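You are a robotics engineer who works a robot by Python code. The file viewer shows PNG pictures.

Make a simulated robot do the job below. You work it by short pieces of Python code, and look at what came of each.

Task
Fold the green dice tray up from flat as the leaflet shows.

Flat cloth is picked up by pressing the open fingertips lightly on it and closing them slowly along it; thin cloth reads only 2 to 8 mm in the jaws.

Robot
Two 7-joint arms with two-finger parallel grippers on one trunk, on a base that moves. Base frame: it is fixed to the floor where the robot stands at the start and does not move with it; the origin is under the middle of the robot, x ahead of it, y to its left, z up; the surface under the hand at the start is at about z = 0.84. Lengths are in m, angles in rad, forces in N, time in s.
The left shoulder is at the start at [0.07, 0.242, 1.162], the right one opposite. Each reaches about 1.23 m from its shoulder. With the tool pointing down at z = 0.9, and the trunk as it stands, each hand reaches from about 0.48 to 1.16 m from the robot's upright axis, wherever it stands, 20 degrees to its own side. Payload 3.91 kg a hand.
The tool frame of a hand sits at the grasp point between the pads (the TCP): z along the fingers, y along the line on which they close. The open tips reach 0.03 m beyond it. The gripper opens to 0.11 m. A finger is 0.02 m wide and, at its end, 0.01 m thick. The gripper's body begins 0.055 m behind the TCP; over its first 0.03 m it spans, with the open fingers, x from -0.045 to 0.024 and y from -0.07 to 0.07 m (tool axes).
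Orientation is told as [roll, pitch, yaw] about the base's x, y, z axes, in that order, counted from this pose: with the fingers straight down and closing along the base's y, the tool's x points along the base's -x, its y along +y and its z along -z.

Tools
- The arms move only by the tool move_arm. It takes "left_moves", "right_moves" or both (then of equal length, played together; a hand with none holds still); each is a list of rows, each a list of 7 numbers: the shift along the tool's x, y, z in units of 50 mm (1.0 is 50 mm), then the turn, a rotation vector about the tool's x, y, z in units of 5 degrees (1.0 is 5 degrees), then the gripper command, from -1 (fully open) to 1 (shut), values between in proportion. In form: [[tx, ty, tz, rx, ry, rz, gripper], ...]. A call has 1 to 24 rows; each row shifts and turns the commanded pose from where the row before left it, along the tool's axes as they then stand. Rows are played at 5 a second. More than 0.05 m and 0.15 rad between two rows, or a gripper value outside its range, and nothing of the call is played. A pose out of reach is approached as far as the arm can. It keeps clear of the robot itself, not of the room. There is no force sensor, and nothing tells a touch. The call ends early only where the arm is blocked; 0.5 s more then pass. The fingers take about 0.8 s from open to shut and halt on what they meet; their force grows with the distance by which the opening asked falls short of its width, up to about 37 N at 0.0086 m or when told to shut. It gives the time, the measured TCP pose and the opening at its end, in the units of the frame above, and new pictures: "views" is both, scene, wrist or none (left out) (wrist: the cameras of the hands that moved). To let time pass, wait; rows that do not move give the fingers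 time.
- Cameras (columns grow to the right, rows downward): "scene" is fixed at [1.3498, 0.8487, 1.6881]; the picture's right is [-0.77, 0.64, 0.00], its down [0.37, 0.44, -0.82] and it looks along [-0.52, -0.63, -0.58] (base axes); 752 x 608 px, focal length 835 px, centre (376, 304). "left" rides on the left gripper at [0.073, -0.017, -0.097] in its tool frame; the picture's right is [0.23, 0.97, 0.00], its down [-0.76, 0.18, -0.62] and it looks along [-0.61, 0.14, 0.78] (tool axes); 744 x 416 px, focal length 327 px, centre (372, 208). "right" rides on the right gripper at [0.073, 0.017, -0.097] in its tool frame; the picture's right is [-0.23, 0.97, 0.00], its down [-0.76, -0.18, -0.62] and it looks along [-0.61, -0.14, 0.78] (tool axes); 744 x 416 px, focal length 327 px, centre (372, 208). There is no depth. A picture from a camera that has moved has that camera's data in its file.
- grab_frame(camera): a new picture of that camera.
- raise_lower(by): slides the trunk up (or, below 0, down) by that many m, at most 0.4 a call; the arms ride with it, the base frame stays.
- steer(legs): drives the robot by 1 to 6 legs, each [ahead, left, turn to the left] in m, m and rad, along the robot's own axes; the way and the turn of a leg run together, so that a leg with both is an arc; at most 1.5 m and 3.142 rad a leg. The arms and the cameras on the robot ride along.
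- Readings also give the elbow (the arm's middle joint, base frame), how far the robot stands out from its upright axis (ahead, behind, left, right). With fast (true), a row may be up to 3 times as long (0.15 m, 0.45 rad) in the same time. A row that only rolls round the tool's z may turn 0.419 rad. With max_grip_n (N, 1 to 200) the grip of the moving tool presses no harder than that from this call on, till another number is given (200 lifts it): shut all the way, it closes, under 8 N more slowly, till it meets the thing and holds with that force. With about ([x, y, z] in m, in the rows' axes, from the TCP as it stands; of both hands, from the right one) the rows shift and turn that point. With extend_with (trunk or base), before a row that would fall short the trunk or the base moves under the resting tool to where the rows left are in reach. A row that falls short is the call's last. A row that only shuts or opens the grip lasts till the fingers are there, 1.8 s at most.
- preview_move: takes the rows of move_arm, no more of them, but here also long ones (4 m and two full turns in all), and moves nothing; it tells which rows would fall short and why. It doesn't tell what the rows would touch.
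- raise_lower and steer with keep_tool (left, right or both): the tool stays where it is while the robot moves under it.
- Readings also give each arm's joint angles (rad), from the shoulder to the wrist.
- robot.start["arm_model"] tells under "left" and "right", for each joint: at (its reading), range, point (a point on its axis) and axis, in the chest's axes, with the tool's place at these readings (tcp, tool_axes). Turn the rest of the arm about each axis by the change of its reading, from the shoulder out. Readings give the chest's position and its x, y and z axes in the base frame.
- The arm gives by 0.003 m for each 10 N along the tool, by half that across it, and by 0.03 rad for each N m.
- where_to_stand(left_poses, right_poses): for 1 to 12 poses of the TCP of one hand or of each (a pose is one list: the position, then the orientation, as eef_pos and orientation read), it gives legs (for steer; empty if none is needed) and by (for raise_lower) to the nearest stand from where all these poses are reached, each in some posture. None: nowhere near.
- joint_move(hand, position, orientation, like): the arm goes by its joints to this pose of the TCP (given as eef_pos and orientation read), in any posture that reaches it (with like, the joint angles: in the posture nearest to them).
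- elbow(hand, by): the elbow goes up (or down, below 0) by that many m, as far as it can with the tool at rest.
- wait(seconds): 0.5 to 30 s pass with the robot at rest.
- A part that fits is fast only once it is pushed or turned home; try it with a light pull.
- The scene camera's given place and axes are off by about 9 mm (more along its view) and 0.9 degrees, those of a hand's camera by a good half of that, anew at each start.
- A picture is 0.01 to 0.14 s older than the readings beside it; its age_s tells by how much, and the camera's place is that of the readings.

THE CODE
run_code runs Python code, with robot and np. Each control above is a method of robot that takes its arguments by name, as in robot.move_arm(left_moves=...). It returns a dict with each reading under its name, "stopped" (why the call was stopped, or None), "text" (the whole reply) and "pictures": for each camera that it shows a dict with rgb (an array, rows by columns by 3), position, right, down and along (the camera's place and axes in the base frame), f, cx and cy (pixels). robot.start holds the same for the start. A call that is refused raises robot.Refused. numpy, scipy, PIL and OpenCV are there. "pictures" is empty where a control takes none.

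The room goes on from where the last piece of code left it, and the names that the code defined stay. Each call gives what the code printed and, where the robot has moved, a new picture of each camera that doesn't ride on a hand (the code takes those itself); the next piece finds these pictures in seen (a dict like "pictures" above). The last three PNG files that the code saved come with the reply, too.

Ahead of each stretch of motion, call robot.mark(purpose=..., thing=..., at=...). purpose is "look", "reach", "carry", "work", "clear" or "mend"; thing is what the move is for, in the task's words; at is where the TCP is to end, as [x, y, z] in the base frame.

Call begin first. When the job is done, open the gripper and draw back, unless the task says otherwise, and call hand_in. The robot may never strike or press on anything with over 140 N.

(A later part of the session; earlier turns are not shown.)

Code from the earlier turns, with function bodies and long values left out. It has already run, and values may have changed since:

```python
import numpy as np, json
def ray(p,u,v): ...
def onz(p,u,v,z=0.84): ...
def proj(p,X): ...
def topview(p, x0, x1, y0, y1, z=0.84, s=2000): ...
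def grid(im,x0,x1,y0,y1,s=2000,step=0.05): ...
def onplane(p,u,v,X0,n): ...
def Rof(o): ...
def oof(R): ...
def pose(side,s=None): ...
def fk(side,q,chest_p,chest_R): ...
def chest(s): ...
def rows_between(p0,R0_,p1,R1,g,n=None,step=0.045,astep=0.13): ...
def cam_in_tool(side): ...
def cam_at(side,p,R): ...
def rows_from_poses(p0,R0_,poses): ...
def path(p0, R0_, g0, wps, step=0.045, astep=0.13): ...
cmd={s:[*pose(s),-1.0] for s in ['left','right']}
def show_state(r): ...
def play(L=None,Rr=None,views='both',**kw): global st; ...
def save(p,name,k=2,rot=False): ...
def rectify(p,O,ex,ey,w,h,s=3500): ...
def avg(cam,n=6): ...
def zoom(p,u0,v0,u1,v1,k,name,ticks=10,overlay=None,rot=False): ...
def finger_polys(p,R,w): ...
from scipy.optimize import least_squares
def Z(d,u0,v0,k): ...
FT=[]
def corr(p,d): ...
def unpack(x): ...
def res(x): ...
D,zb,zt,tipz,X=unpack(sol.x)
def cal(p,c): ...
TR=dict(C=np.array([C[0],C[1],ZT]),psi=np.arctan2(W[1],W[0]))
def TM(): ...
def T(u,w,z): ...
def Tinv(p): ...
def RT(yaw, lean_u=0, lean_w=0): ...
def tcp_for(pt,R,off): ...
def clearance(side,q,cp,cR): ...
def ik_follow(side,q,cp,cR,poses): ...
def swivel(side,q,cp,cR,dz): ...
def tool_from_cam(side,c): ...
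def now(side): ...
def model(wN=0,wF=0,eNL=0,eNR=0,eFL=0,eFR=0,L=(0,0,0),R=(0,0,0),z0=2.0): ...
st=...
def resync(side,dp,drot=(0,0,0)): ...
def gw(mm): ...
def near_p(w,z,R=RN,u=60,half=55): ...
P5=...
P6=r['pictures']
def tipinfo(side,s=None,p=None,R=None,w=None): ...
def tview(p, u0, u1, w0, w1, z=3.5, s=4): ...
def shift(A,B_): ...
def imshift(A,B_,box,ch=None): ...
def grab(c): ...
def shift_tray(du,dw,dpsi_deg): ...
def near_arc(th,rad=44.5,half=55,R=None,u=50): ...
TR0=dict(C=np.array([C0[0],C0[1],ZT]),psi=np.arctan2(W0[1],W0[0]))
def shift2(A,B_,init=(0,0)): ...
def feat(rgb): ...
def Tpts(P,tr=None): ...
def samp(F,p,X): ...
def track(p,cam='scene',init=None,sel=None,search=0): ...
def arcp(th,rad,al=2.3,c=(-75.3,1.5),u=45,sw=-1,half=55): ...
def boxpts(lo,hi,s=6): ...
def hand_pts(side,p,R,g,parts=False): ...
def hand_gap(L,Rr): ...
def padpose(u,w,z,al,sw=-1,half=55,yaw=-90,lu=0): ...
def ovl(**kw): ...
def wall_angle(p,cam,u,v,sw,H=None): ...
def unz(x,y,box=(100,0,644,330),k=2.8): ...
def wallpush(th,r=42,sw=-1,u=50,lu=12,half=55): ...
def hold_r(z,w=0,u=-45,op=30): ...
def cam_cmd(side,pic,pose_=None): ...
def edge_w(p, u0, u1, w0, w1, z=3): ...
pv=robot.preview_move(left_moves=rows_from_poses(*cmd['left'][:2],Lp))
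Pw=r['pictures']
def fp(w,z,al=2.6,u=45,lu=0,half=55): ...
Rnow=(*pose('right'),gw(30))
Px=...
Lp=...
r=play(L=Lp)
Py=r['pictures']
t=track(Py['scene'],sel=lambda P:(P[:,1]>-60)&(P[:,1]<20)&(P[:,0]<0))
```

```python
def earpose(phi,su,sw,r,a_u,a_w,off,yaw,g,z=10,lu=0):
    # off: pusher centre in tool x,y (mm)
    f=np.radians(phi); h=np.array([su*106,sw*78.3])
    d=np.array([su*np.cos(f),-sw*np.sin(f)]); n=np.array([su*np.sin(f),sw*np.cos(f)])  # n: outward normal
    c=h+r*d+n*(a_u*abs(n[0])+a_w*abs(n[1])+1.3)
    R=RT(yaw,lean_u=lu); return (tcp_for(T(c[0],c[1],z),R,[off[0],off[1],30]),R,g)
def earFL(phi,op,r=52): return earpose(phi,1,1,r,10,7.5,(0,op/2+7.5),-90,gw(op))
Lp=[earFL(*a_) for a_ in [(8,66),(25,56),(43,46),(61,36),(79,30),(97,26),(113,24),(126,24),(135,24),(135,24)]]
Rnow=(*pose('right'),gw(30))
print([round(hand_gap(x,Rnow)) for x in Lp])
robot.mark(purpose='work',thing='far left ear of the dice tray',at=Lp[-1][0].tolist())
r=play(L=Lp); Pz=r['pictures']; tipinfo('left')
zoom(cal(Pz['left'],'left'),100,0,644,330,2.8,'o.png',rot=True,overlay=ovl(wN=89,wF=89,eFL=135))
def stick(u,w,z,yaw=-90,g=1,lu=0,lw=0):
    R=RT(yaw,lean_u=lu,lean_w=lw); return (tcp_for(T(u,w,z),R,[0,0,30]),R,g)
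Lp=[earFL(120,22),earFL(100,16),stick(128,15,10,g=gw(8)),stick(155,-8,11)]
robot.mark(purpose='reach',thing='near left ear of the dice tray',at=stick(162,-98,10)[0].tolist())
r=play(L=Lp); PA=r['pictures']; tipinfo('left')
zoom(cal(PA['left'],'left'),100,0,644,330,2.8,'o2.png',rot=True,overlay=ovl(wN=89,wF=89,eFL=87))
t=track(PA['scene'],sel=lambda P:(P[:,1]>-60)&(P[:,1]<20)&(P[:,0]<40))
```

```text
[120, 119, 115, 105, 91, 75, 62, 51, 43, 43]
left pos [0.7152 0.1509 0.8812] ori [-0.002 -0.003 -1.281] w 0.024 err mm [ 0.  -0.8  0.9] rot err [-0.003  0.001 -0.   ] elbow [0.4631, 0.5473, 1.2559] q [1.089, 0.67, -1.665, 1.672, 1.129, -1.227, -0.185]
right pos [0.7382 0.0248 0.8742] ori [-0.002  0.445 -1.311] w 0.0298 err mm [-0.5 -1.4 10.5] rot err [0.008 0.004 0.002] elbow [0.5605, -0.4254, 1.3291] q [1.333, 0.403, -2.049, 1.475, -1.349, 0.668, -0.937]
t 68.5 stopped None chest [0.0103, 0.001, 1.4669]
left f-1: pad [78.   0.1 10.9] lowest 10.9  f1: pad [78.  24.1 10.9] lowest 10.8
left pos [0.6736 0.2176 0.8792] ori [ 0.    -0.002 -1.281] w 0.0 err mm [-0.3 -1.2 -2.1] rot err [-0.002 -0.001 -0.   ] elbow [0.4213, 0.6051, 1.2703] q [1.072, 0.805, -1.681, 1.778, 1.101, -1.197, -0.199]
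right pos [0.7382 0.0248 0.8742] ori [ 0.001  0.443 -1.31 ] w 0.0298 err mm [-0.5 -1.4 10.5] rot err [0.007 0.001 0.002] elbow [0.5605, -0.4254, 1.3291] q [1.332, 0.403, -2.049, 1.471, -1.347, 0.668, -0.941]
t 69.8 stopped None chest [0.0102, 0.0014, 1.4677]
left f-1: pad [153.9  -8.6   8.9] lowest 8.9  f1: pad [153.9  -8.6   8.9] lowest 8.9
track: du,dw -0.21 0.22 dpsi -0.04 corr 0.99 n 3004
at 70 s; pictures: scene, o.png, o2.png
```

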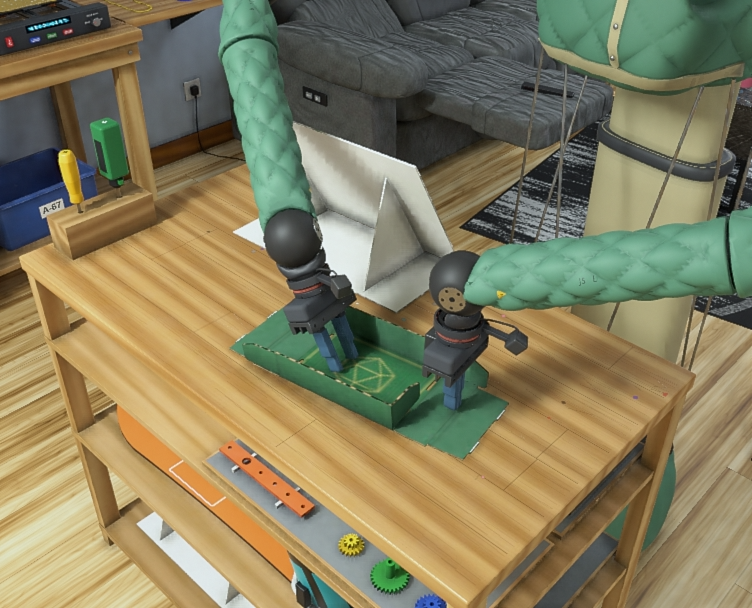

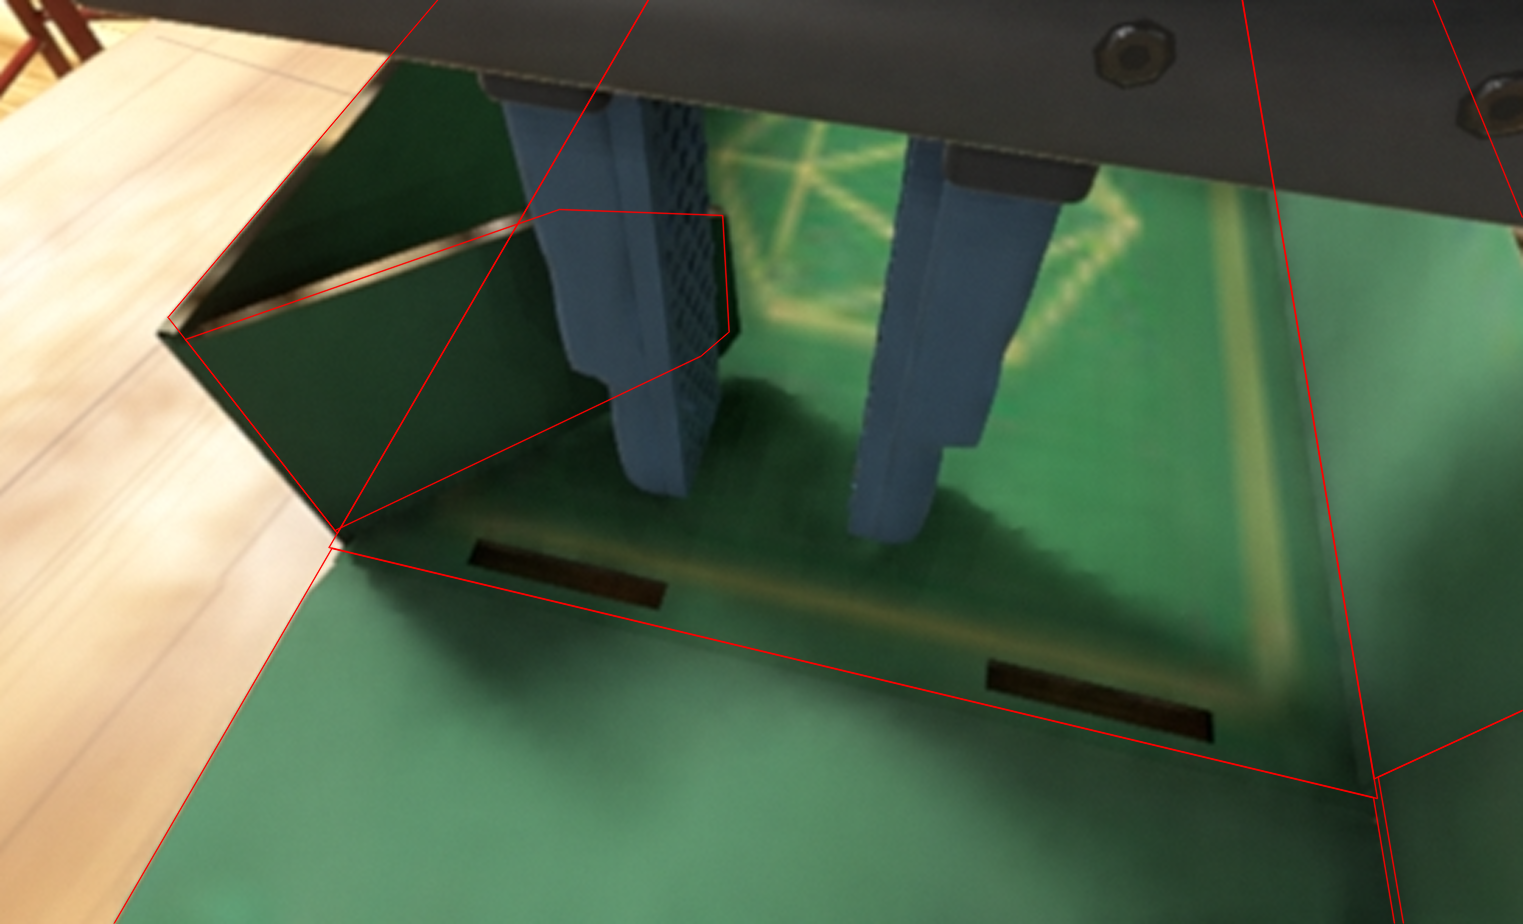

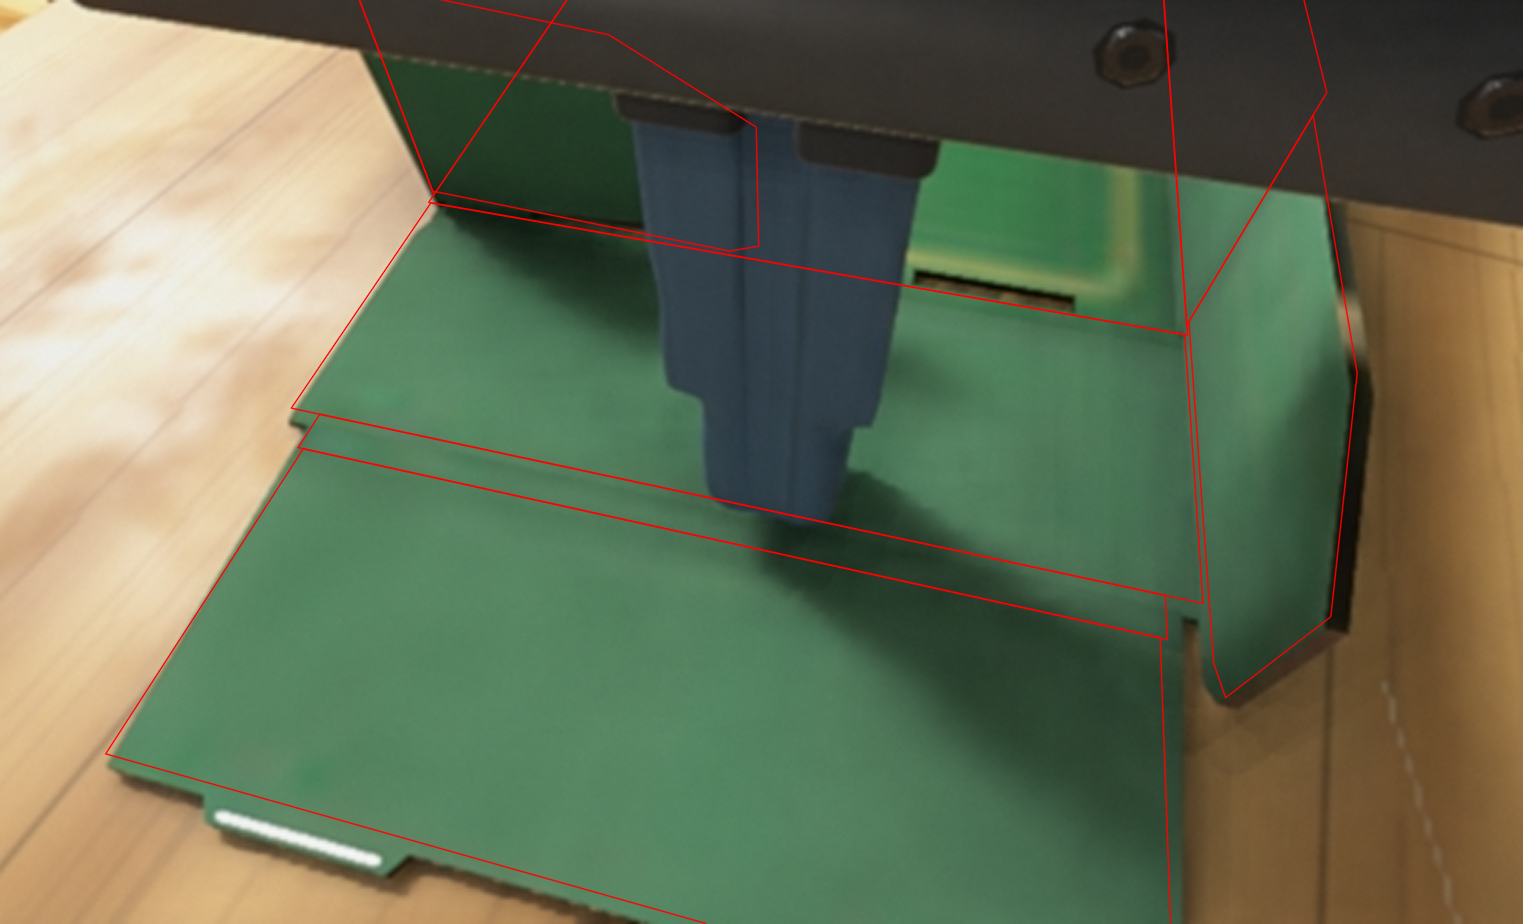

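```python
zoom(cal(avg('scene',3),'scene'),340,340,520,470,6,'o.png',overlay=ovl(wN=89,wF=89,eFL=87))
def earS(phi,su,sw,yaw=-90,r=None):
    r=r or (50 if phi<90 else 54)
    a=(10,15) if yaw%180==90 else (15,10)
    return earpose(phi,su,sw,r,a[0],a[1],(0,0),yaw,1)
Lp=[stick(185,-36,11),stick(198,-68,11),stick(196,-96,11),stick(178,-101,10)]+[earS(f,1,-1) for f in (5,23,42,61,80,97,113,126,134,134)]
print([round(hand_gap(x,Rnow)) for x in Lp])
robot.mark(purpose='work',thing='near left ear of the dice tray',at=Lp[-1][0].tolist())
r=play(L=Lp); PB=r['pictures']; tipinfo('left')
zoom(cal(PB['left'],'left'),100,0,644,330,2.8,'o2.png',rot=True,overlay=ovl(wN=89,wF=89,eFL=87,eNL=134))
```

```text
[148, 168, 178, 166, 144, 138, 127, 112, 93, 77, 65, 56, 50, 50]
left pos [0.6782 0.1433 0.8823] ori [-0.001  0.002 -1.282] w 0.0 err mm [ 1.  -0.4  2. ] rot err [ 0.002  0.002 -0.001] elbow [0.4534, 0.5609, 1.254] q [1.075, 0.689, -1.681, 1.754, 1.087, -1.239, -0.112]
right pos [0.7384 0.0248 0.8742] ori [ 0.001  0.446 -1.311] w 0.0298 err mm [-0.3 -1.4 10.5] rot err [0.01  0.002 0.001] elbow [0.5605, -0.4254, 1.3291] q [1.333, 0.403, -2.049, 1.473, -1.349, 0.668, -0.939]
t 72.8 stopped None chest [0.0115, 0.0006, 1.4682]
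left f-1: pad [ 81.5 -25.5  12. ] lowest 12.0  f1: pad [ 81.5 -25.5  12. ] lowest 12.0
at 73 s; pictures: scene, o.png, o2.png
```

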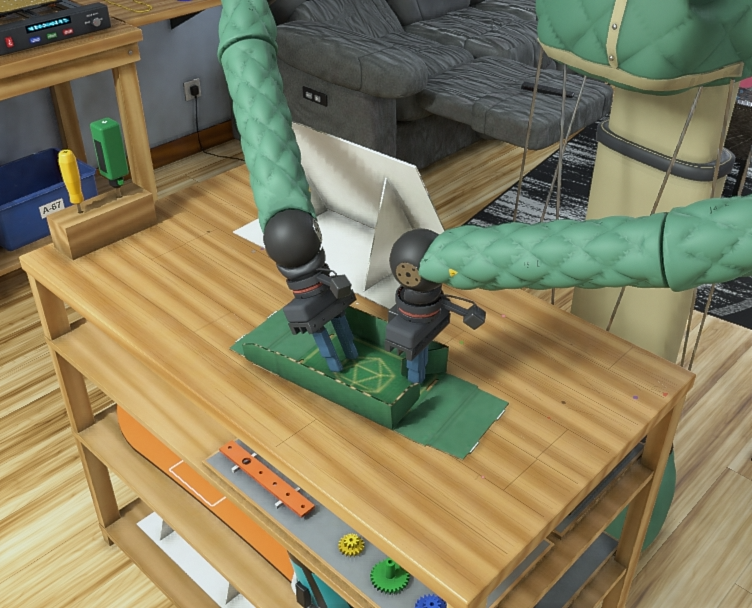

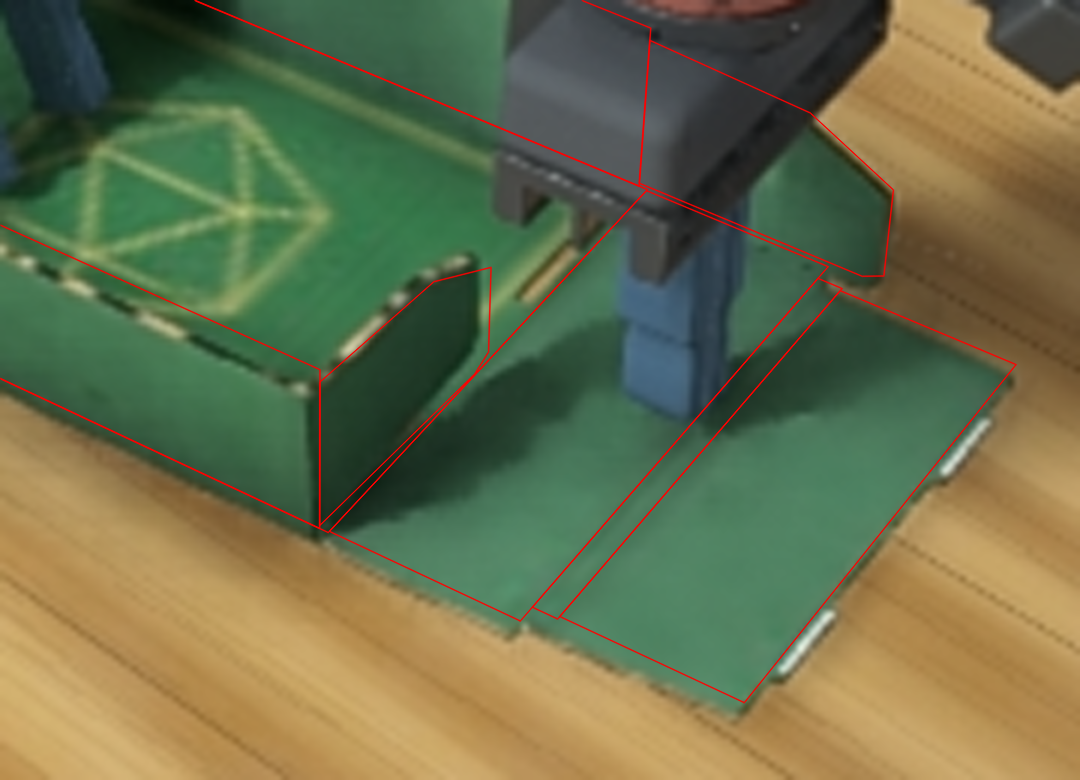

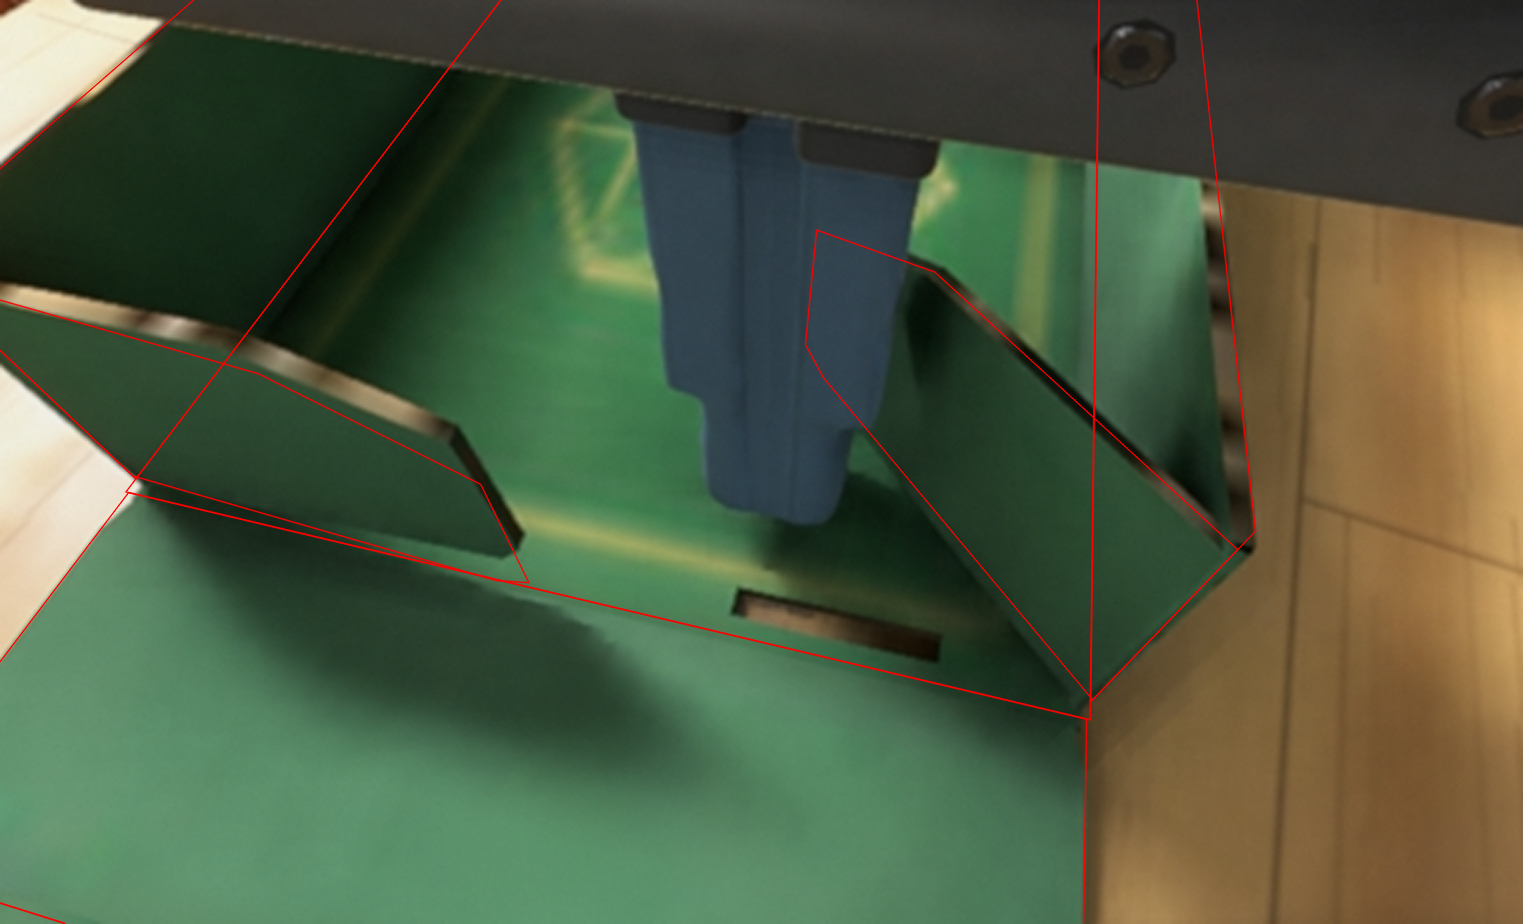

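```python
TR.update(track(PB['scene'],sel=lambda P:(P[:,1]>-60)&(P[:,1]<20)&(P[:,0]<40)))
RC=avg('right',3)
# hand-clicked points in right pictures
def unz2(x,y,box,k): return box[2]-x/k,box[3]-y/k
hexp=dict(hFL=(42.4,21.7),hFR=(-1.1,43.9),hL=(41.4,-23.5),hNL=(0.2,-45.6),hNR=(-42.6,-24.5),hR=(-41.9,21.0),iF=(-1.2,23.6),iL=(23.6,-12.2),iNR=(-23.6,-11.6))
obs=[]
b6=(100,0,644,330)
for n,xy in dict(hFR=(574,700),iF=(682,678),iL=(915,776),hL=(995,860),hNL=(1055,597),hNR=(892,397),hR=(655,440),iNR=(858,510)).items():
    obs.append((P6['right'],Tpts([[*hexp[n],2.0]],TR0)[0],unz2(*xy,b6,2.8)))
bF=(0,0,744,416)
for (u_,w_),xy in [((-162.8,76.5),(583,400)),((-163,-76.5),(982,483)),((-219,70.5),(620,295)),((-108,79),(529,567)),((-108,-79),(978,639)),((-177,-111),(1073,458)),((-106,-129.3),(1130,667)),((-106,129.3),(386,548))]:
    obs.append((P5['right'],Tpts([[u_,w_,2.0]],TR0)[0],unz2(*xy,bF,2)))
b2=(0,0,744,330)
for n,xy in dict(hFR=(613,510),iF=(694,486),iL=(875,556),hL=(940,618),hNL=(975,413),iNR=(823,355)).items():
    obs.append((RC,T(*hexp[n],2.0),unz2(*xy,b2,2)))
def resR(d):
    out=[]
    for p,X,uv in obs: out+=list((proj(corr(p,d),X)[0]-uv)/1.5)
    for c,p,tp,tR,t_,uv in FT:
        if c=='right': out+=list((proj(corr(p,d),tp+tR@np.array([t_[0],t_[1],0.03]))[0]-uv)/1.5)
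    return np.r_[out,d/np.array([.004,.004,.006,.008,.008,.008])]
s_=least_squares(resR,D['right'],loss='soft_l1'); print(s_.x,np.round(resR(s_.x)*1.5,1))
Dold=D['right'].copy(); D['right']=s_.x
zoom(cal(RC,'right'),0,0,744,330,2,'o2.png',rot=True,overlay=ovl(wN=89,wF=89))
Rl=RT(-90,lean_u=20)
def hold_l(z,u=20,w=0,op=30): return (tcp_for(T(u,w,z),Rl,[10,0,30]),Rl,gw(op))
hp=cmd['right'][0]
Lp=[earS(118,1,-1),earS(100,1,-1),stick(120,-22,20),stick(120,-20,45,lu=3),stick(114,-16,68,lu=7),stick(88,-10,70,lu=12,g=gw(10)),stick(62,-4,52,lu=17,g=gw(25)),hold_l(25,35),hold_l(9,22),hold_l(2),hold_l(-4,w=-1),hold_l(-8,w=-3)]
Rp=[tuple(cmd['right'])]*2+[hold_r(6,-2),hold_r(25,0,-52,25)]+path(*hold_r(25,0,-52,25),[(*stick(-110,30,72,yaw=-125,lu=-12),5),(*stick(-150,92,66,yaw=-160,lu=-3),5),(*stick(-156,95,12,yaw=-180),3)])
print(len(Lp),len(Rp))
Lq=Lp+[Lp[-1]]*(len(Rp)-len(Lp))
print([round(hand_gap(a_,b_)) for a_,b_ in zip(Lq,Rp)])
R2=[earS(f,-1,1,yaw=-180) for f in (5,23,42,61,80,97,113,124,130)]
R3=[stick(-185,-36,11,yaw=-180),stick(-200,-90,11,yaw=-180)]+[earS(f,-1,-1,yaw=-180) for f in (5,23,42,61,80,97,113,124,130)]
Q=ik_follow('right',st['right_joint angles'],*chest(st),Rp+R2+R3)
print(np.array([clearance('right',q,*chest(st)) for q in Q]).min(0),Q[-1],Q.min(0),Q.max(0))
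print([round(hand_gap(hold_l(3),b_)) for b_ in R2+R3])
print(robot.preview_move(left_moves=rows_from_poses(*cmd['left'][:2],Lq),right_moves=rows_from_poses(*cmd['right'][:2],Rp))['text'])
print(np.abs(np.array(rows_from_poses(*cmd['right'][:2],Rp))).max(0),[round(np.linalg.norm(x[3:6])*5,1) for x in rows_from_poses(*cmd['right'][:2],Rp)])
```

```text
track: du,dw -0.23 0.40 dpsi -0.02 corr 0.98 n 3064
[ 0.0051 -0.0041 -0.0101  0.0033  0.0014 -0.0012] [  0.7   1.8  -2.1   3.5  -0.    2.7  -2.4  -0.5  -0.4   1.6  -0.8   2.3
  -2.2   0.4   2.2   2.9   5.4 -10.9   2.1   1.1   0.2  -0.4   0.7   0.4
  -1.6   0.8   0.8  -0.2  -0.8  -0.2  -0.5  -1.    4.1  -0.7   0.7  -0.8
   3.6  -0.8   2.2  -4.    2.5  -3.7   4.8  -0.8  -3.6  -1.   -1.8   1.
  -5.7  -0.1  -5.3  -0.8   1.9  -1.5  -2.5   0.6   0.3  -0.2]
12 17
[56, 69, 80, 91, 102, 100, 104, 89, 90, 91, 95, 103, 114, 122, 115, 109, 107]
[0.1585 0.0635 0.0835] [ 1.5765  0.1985 -2.4267  1.5337 -1.5169  0.718   1.0175] [ 1.3074  0.1754 -2.5213  1.1788 -1.6345  0.6441 -0.9638] [ 1.6334  0.4096 -2.041   1.6842 -1.3153  0.8748  1.0803]
[103, 100, 94, 85, 70, 54, 40, 29, 23, 122, 144, 103, 100, 94, 85, 70, 54, 40, 29, 23]
every row is in reach
[0.1562 0.285  0.403  0.2901 0.5099 1.3971 1.    ] [np.float64(0.0), np.float64(0.0), np.float64(0.0), np.float64(0.0), np.float64(7.1), np.float64(7.1), np.float64(7.1), np.float64(7.1), np.float64(7.1), np.float64(7.2), np.float64(7.2), np.float64(7.2), np.float64(7.2), np.float64(7.2), np.float64(6.7), np.float64(6.7), np.float64(6.7)]
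at 73 s; pictures: scene, o2.png
```

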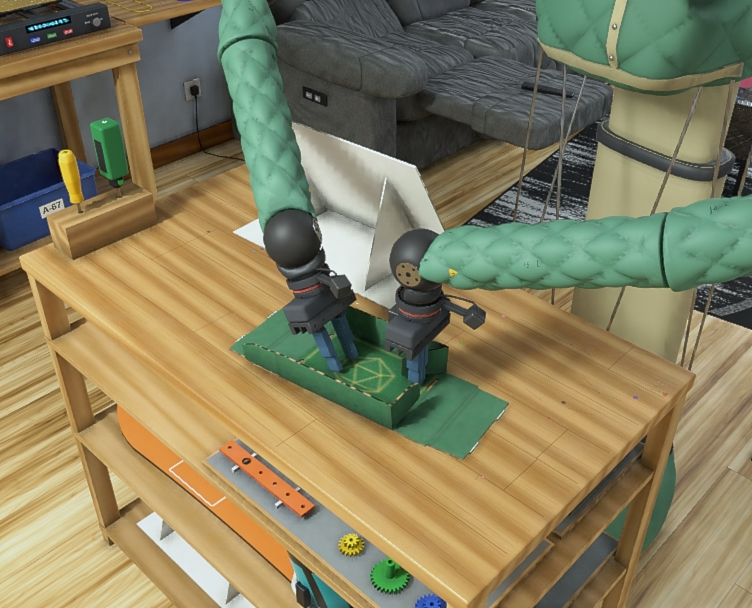

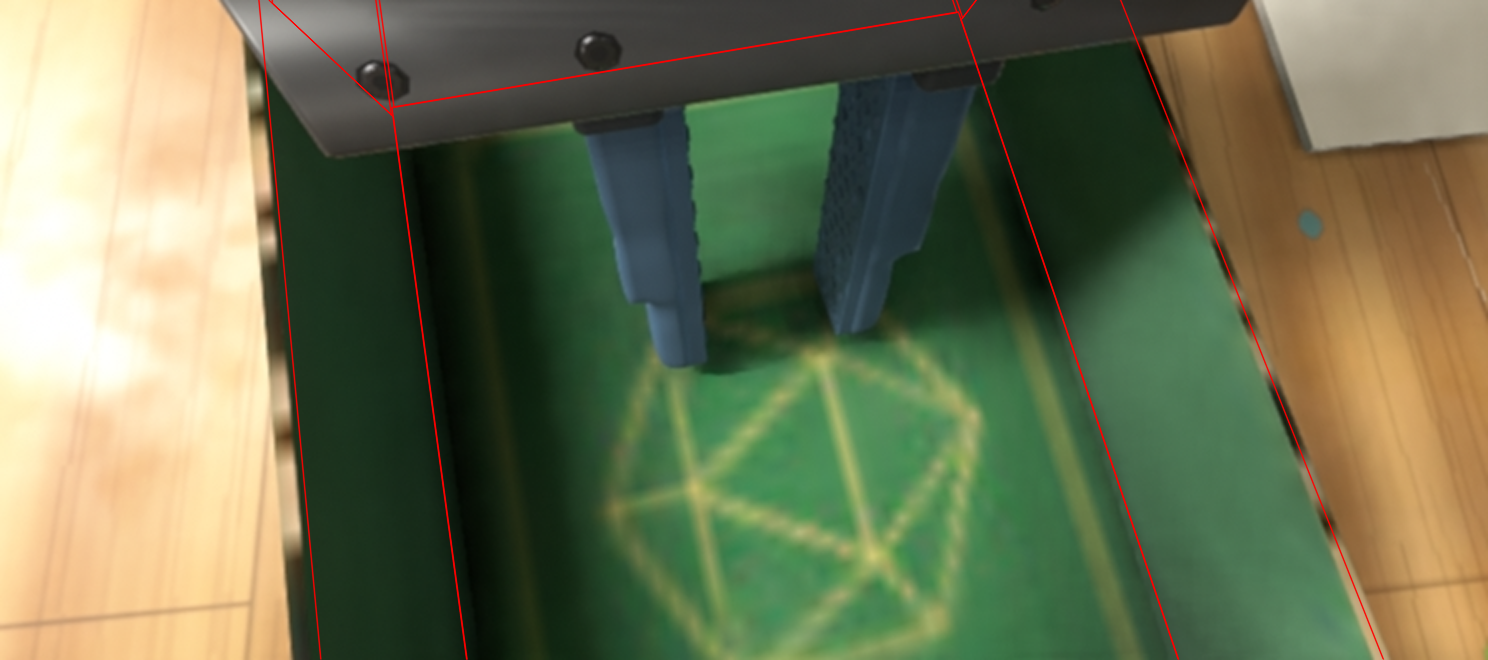

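```python
Rp=[tuple(cmd['right'])]*2+[hold_r(6,-2),hold_r(25,0,-52,25)]+path(*hold_r(25,0,-52,25),[(*stick(-108,30,74,yaw=-125,lu=-12),5),(*stick(-150,101,68,yaw=-161,lu=-3),5),(*stick(-156,103,30,yaw=-174),2),(*stick(-156,96,12,yaw=-180),1)])
robot.mark(purpose='reach',thing='far right ear of the dice tray',at=Rp[-1][0].tolist())
r=play(L=Lp,Rr=Rp); PC=r['pictures']; tipinfo('left'); tipinfo('right')
print(clearance('right',st['right_joint angles'],*chest(st)))
t=track(PC['scene'],sel=lambda P:(P[:,1]>-60)&(P[:,1]<20)&(P[:,0]<60))
zoom(cal(PC['right'],'right'),0,0,744,330,2,'o2.png',rot=True,overlay=ovl(wN=89,wF=88))
zoom(cal(PC['scene'],'scene'),220,260,530,475,4,'o.png',overlay=ovl(wN=89,wF=88,eFL=93,eNL=90))
```

```text
left pos [0.7195 0.0894 0.8746] ori [ 0.003 -0.35  -1.285] w 0.0295 err mm [ 2.  -2.2 10.7] rot err [-0.    -0.003 -0.003] elbow [0.443, 0.5531, 1.2284] q [1.002, 0.679, -1.587, 1.684, 1.141, -0.918, -0.23]
right pos [ 0.8621 -0.0496  0.883 ] ori [-0.003 -0.002 -2.856] w 0.0 err mm [-0.9 -0.   0.7] rot err [ 0.002  0.003 -0.004] elbow [0.5931, -0.3534, 1.383] q [1.454, 0.265, -2.201, 1.225, -1.449, 0.904, 0.67]
t 76.6 stopped None chest [0.0127, 0.001, 1.4677]
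left f-1: pad [  8.  -16.4   6.1] lowest 2.6  f1: pad [ 7.9 13.1  6.2] lowest 2.7
right f-1: pad [-155.7   95.1   12.7] lowest 12.7  f1: pad [-155.7   95.1   12.7] lowest 12.7
[0.2204 0.1516 0.2546]
track: du,dw -0.16 0.20 dpsi 0.30 corr 0.97 n 3881
at 77 s; pictures: scene, o2.png, o.png
```

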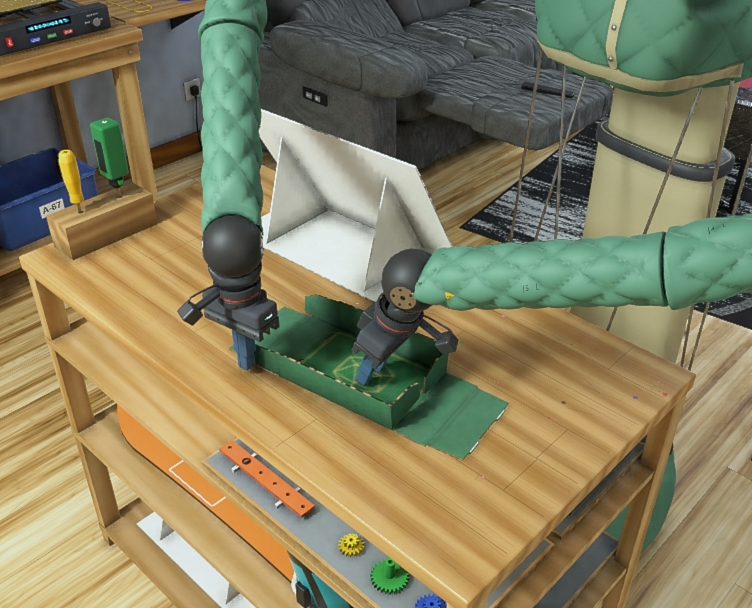

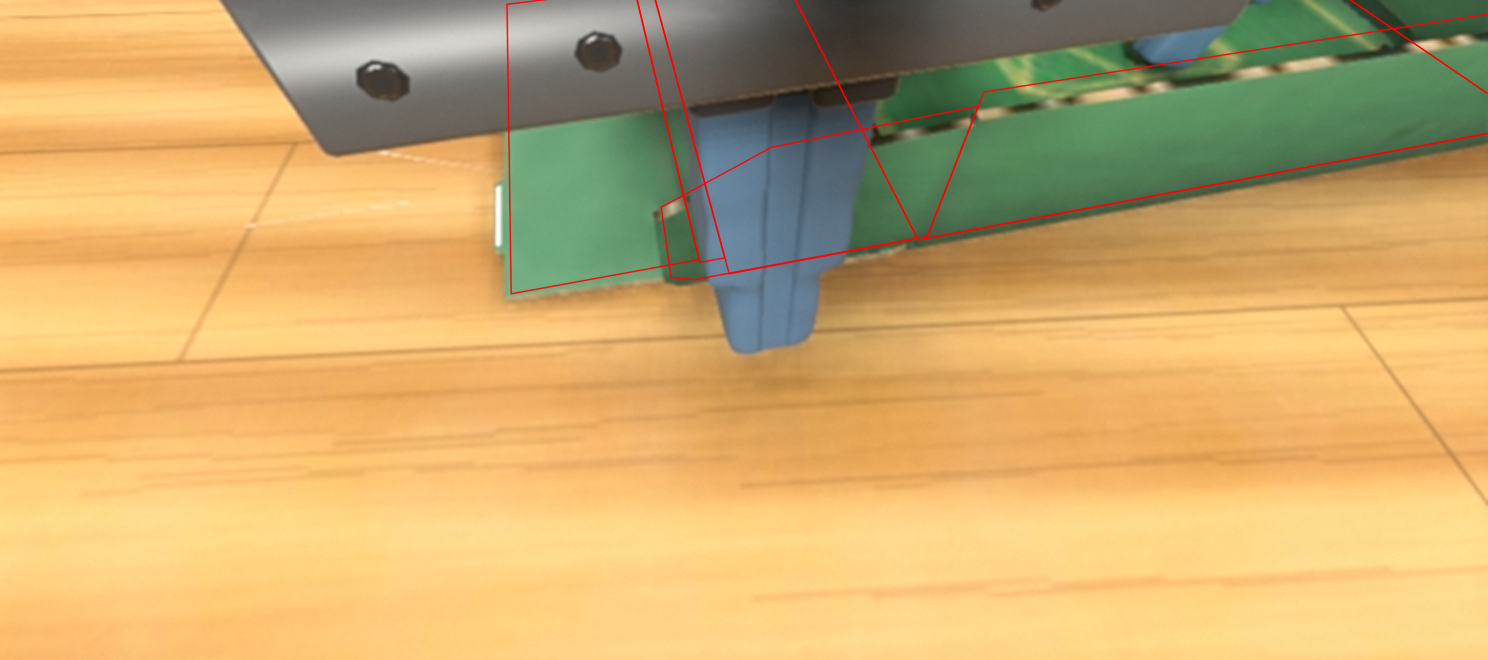

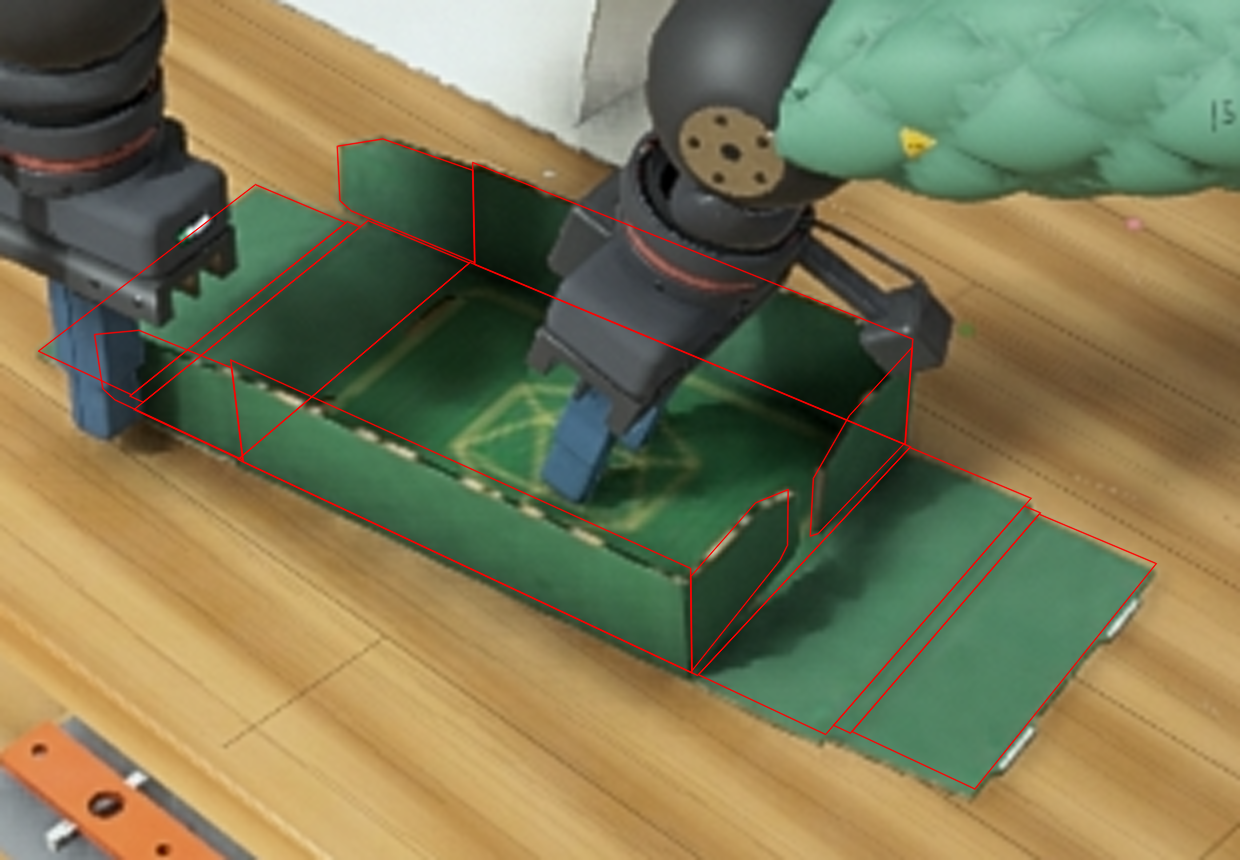

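```python
TR.update(t)
def sR(u,w,z): return stick(u,w,z,yaw=-180)
R2=[earS(f,-1,1,yaw=-180) for f in (5,23,42,61,80,97,113,125,132,132)]
R3=[earS(f,-1,1,yaw=-180) for f in (118,100)]+[sR(-132,14,10),sR(-162,-10,11),sR(-190,-36,11),sR(-203,-66,11)]
Q=ik_follow('right',st['right_joint angles'],*chest(st),R2+R3)
print(np.array([clearance('right',q,*chest(st)) for q in Q]).min(0),[round(hand_gap((*pose('left'),gw(30)),b_)) for b_ in R2])
robot.mark(purpose='work',thing='far right ear of the dice tray',at=R2[-1][0].tolist())
r=play(Rr=R2+R3); PD=r['pictures']; tipinfo('right')
print(clearance('right',st['right_joint angles'],*chest(st)),clearance('right',Q[-1],*chest(st)))
t=track(PD['scene'],sel=lambda P:(P[:,1]>-60)&(P[:,1]<20)&(P[:,0]<60))
zoom(cal(PD['scene'],'scene'),220,260,530,475,4,'o.png',overlay=ovl(wN=89,wF=87,eFL=93,eNL=90,eFR=90))
zoom(cal(PD['right'],'right'),0,0,744,330,2,'o2.png',rot=True,overlay=ovl(wN=89,wF=87,eFL=93,eNL=90,eFR=90))
```

```text
[0.2109 0.0737 0.1093] [101, 98, 92, 82, 67, 52, 37, 26, 19, 19]
left pos [0.7195 0.0894 0.8746] ori [ 0.003 -0.347 -1.285] w 0.0295 err mm [ 2.  -2.2 10.7] rot err [ 0.003 -0.002 -0.003] elbow [0.443, 0.5531, 1.2284] q [1.0, 0.677, -1.587, 1.681, 1.145, -0.916, -0.234]
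right pos [ 0.7204 -0.1415  0.8819] ori [-0.003  0.    -2.844] w 0.0 err mm [-2.1 -0.4  0.6] rot err [0.003 0.001 0.003] elbow [0.5432, -0.4943, 1.3932] q [1.461, 0.538, -2.201, 1.66, -1.772, 0.895, 0.93]
t 80.3 stopped None chest [0.0117, 0.0003, 1.4671]
right f-1: pad [-202.7  -68.1   11.6] lowest 11.6  f1: pad [-202.7  -68.1   11.6] lowest 11.6
[0.2402 0.0597 0.0986] [0.2642 0.0731 0.1087]
track: du,dw 0.04 0.04 dpsi -0.23 corr 0.97 n 4053
at 80 s; pictures: scene, o.png, o2.png
```

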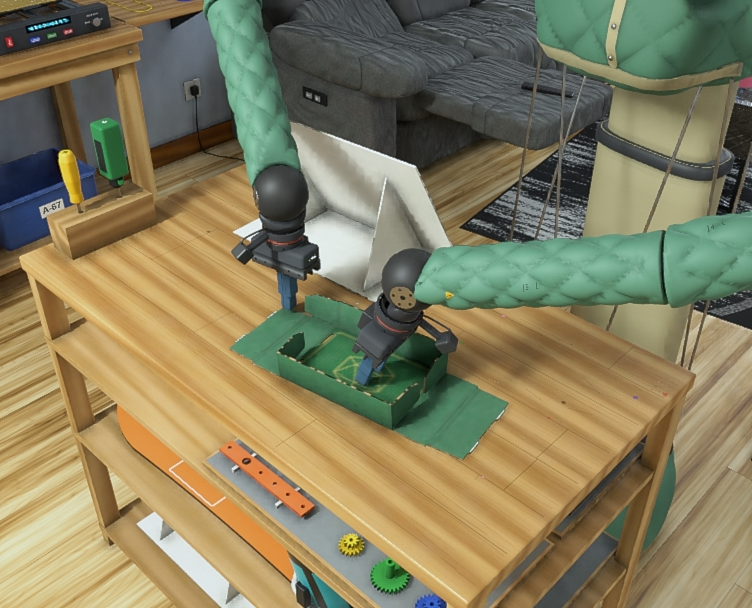

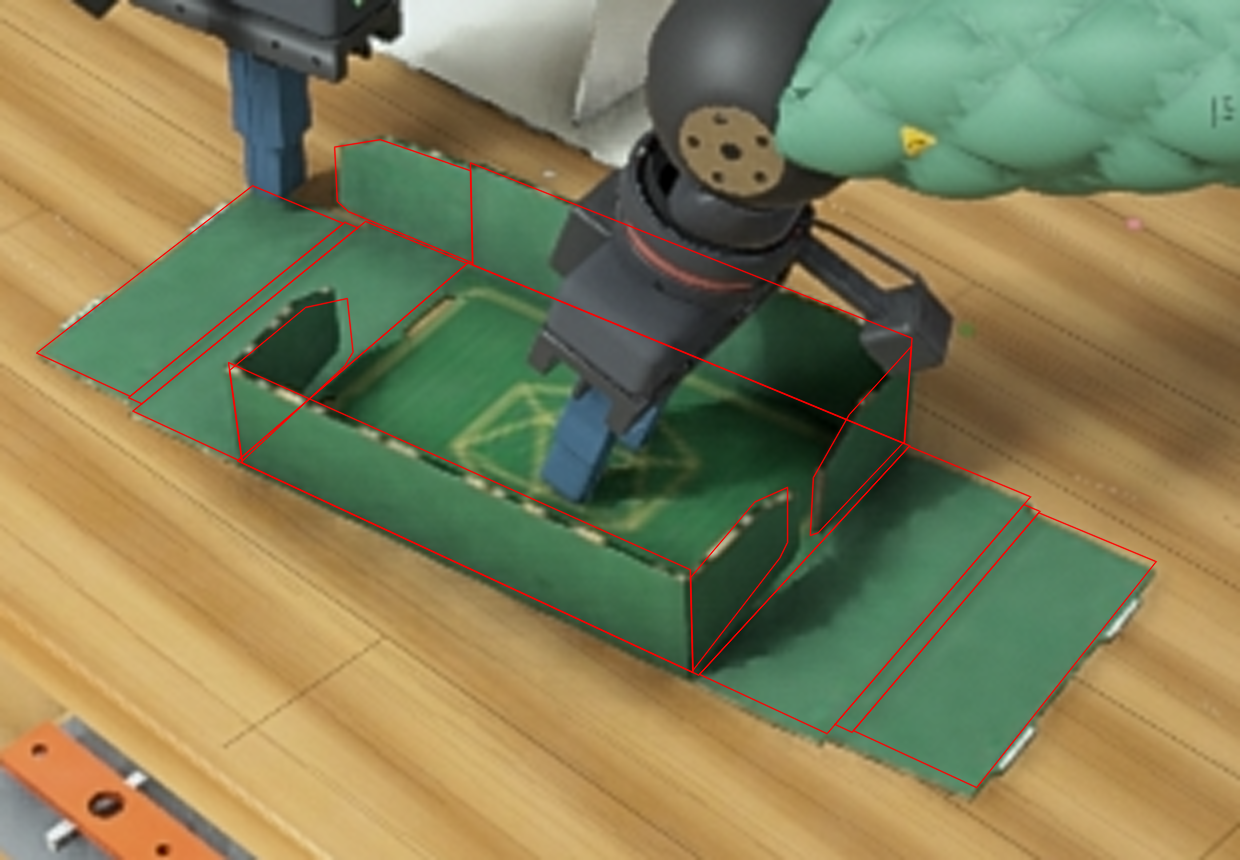

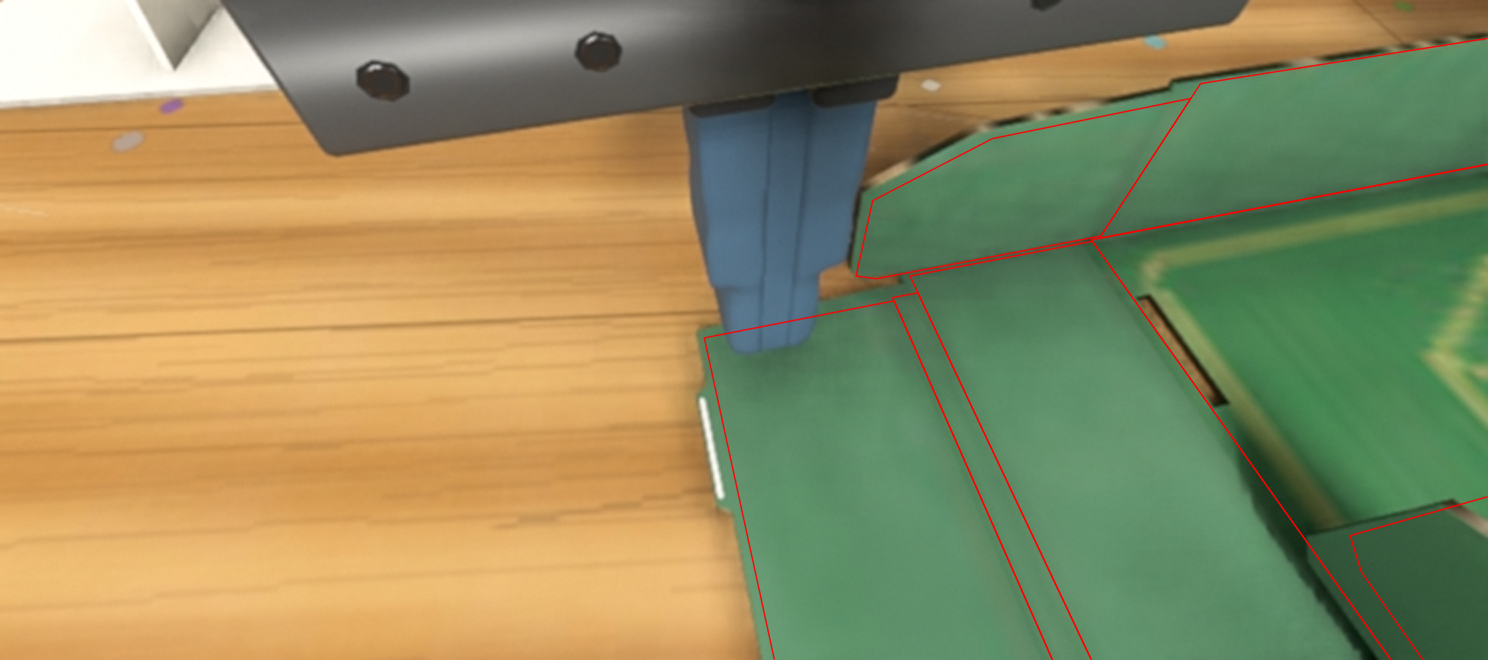

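```python
TR.update(t)
def endpad(su,x,z,al,half,which='outer',w=0):
    # x = |u| of the pad's tip edge; hand closes along u and leans outward by al
    R=RT(0 if su>0 else -180,lean_u=su*al)
    return (tcp_for(T(su*x,w,z),R,[0,half if which=='outer' else -half,30]),R,gw(2*half))
R4=[sR(-202,-92,11),sR(-184,-98,11)]+[earS(f,-1,-1,yaw=-180) for f in (5,23,42,61,80,97,113,126,134,134)]
R5=[earS(f,-1,-1,yaw=-180) for f in (118,100)]+[sR(-132,-16,11),endpad(-1,170,13,1,10,w=-6),endpad(-1,203,12,2.5,24,w=-1),endpad(-1,224,9,3.2,36),endpad(-1,226,6,3.2,40)]
Q=ik_follow('right',st['right_joint angles'],*chest(st),R4+R5)
print(np.array([clearance('right',q,*chest(st)) for q in Q]).min(0),[round(hand_gap((*pose('left'),gw(30)),b_)) for b_ in R4])
robot.mark(purpose='work',thing='near right ear of the dice tray',at=R4[-1][0].tolist())
r=play(Rr=R4,views='none')
robot.mark(purpose='reach',thing='right end wall of the dice tray',at=R5[-1][0].tolist())
r=play(Rr=R5); PE=r['pictures']; tipinfo('right')
t=track(PE['scene'],sel=lambda P:(P[:,1]>-60)&(P[:,1]<20)&(P[:,0]<60))
zoom(cal(PE['scene'],'scene'),220,260,530,475,4,'o.png',overlay=ovl(wN=89,wF=87,eFL=93,eNL=90,eFR=85,eNR=87))
zoom(cal(PE['right'],'right'),0,0,744,330,2,'o2.png',rot=True,overlay=ovl(wN=89,wF=87,eFL=93,eNL=90,eFR=85,eNR=87))
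```

```text
[0.2031 0.0407 0.0753] [144, 129, 99, 97, 91, 82, 67, 51, 37, 25, 17, 17]
left pos [0.7194 0.0894 0.8746] ori [ 0.002 -0.35  -1.284] w 0.0295 err mm [ 1.9 -2.2 10.7] rot err [-0.    -0.002 -0.002] elbow [0.4464, 0.5508, 1.2288] q [1.0, 0.677, -1.587, 1.681, 1.143, -0.915, -0.234]
right pos [ 0.7246 -0.0136  0.8797] ori [-0.002 -0.003 -2.855] w 0.0 err mm [-0.5  0.2 -0.6] rot err [ 0.001  0.003 -0.004] elbow [0.5724, -0.4059, 1.3538] q [1.377, 0.37, -2.079, 1.567, -1.792, 0.998, 1.025]
t 82.9 stopped None chest [0.0121, 0.0022, 1.4688]
left pos [0.7194 0.0894 0.8746] ori [ 0.002 -0.349 -1.285] w 0.0295 err mm [ 1.9 -2.2 10.7] rot err [ 0.001 -0.002 -0.003] elbow [0.4431, 0.5508, 1.228] q [1.002, 0.679, -1.587, 1.686, 1.143, -0.92, -0.23]
right pos [ 0.7793 -0.1091  0.878 ] ori [-0.057 -0.005 -2.853] w 0.08 err mm [-1.2 -1.7 -0.5] rot err [-0.     0.005 -0.002] elbow [0.548, -0.4703, 1.3517] q [1.375, 0.492, -2.054, 1.491, -1.681, 0.948, 0.775]
t 84.7 stopped None chest [0.0119, 0.0014, 1.4657]
right f-1: pad [-147.3   -1.7   10. ] lowest 10.0  f1: pad [-227.2   -1.9    5.5] lowest 4.9
track: du,dw -0.04 -0.20 dpsi 0.22 corr 0.97 n 4040
at 85 s; pictures: scene, o.png, o2.png
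```

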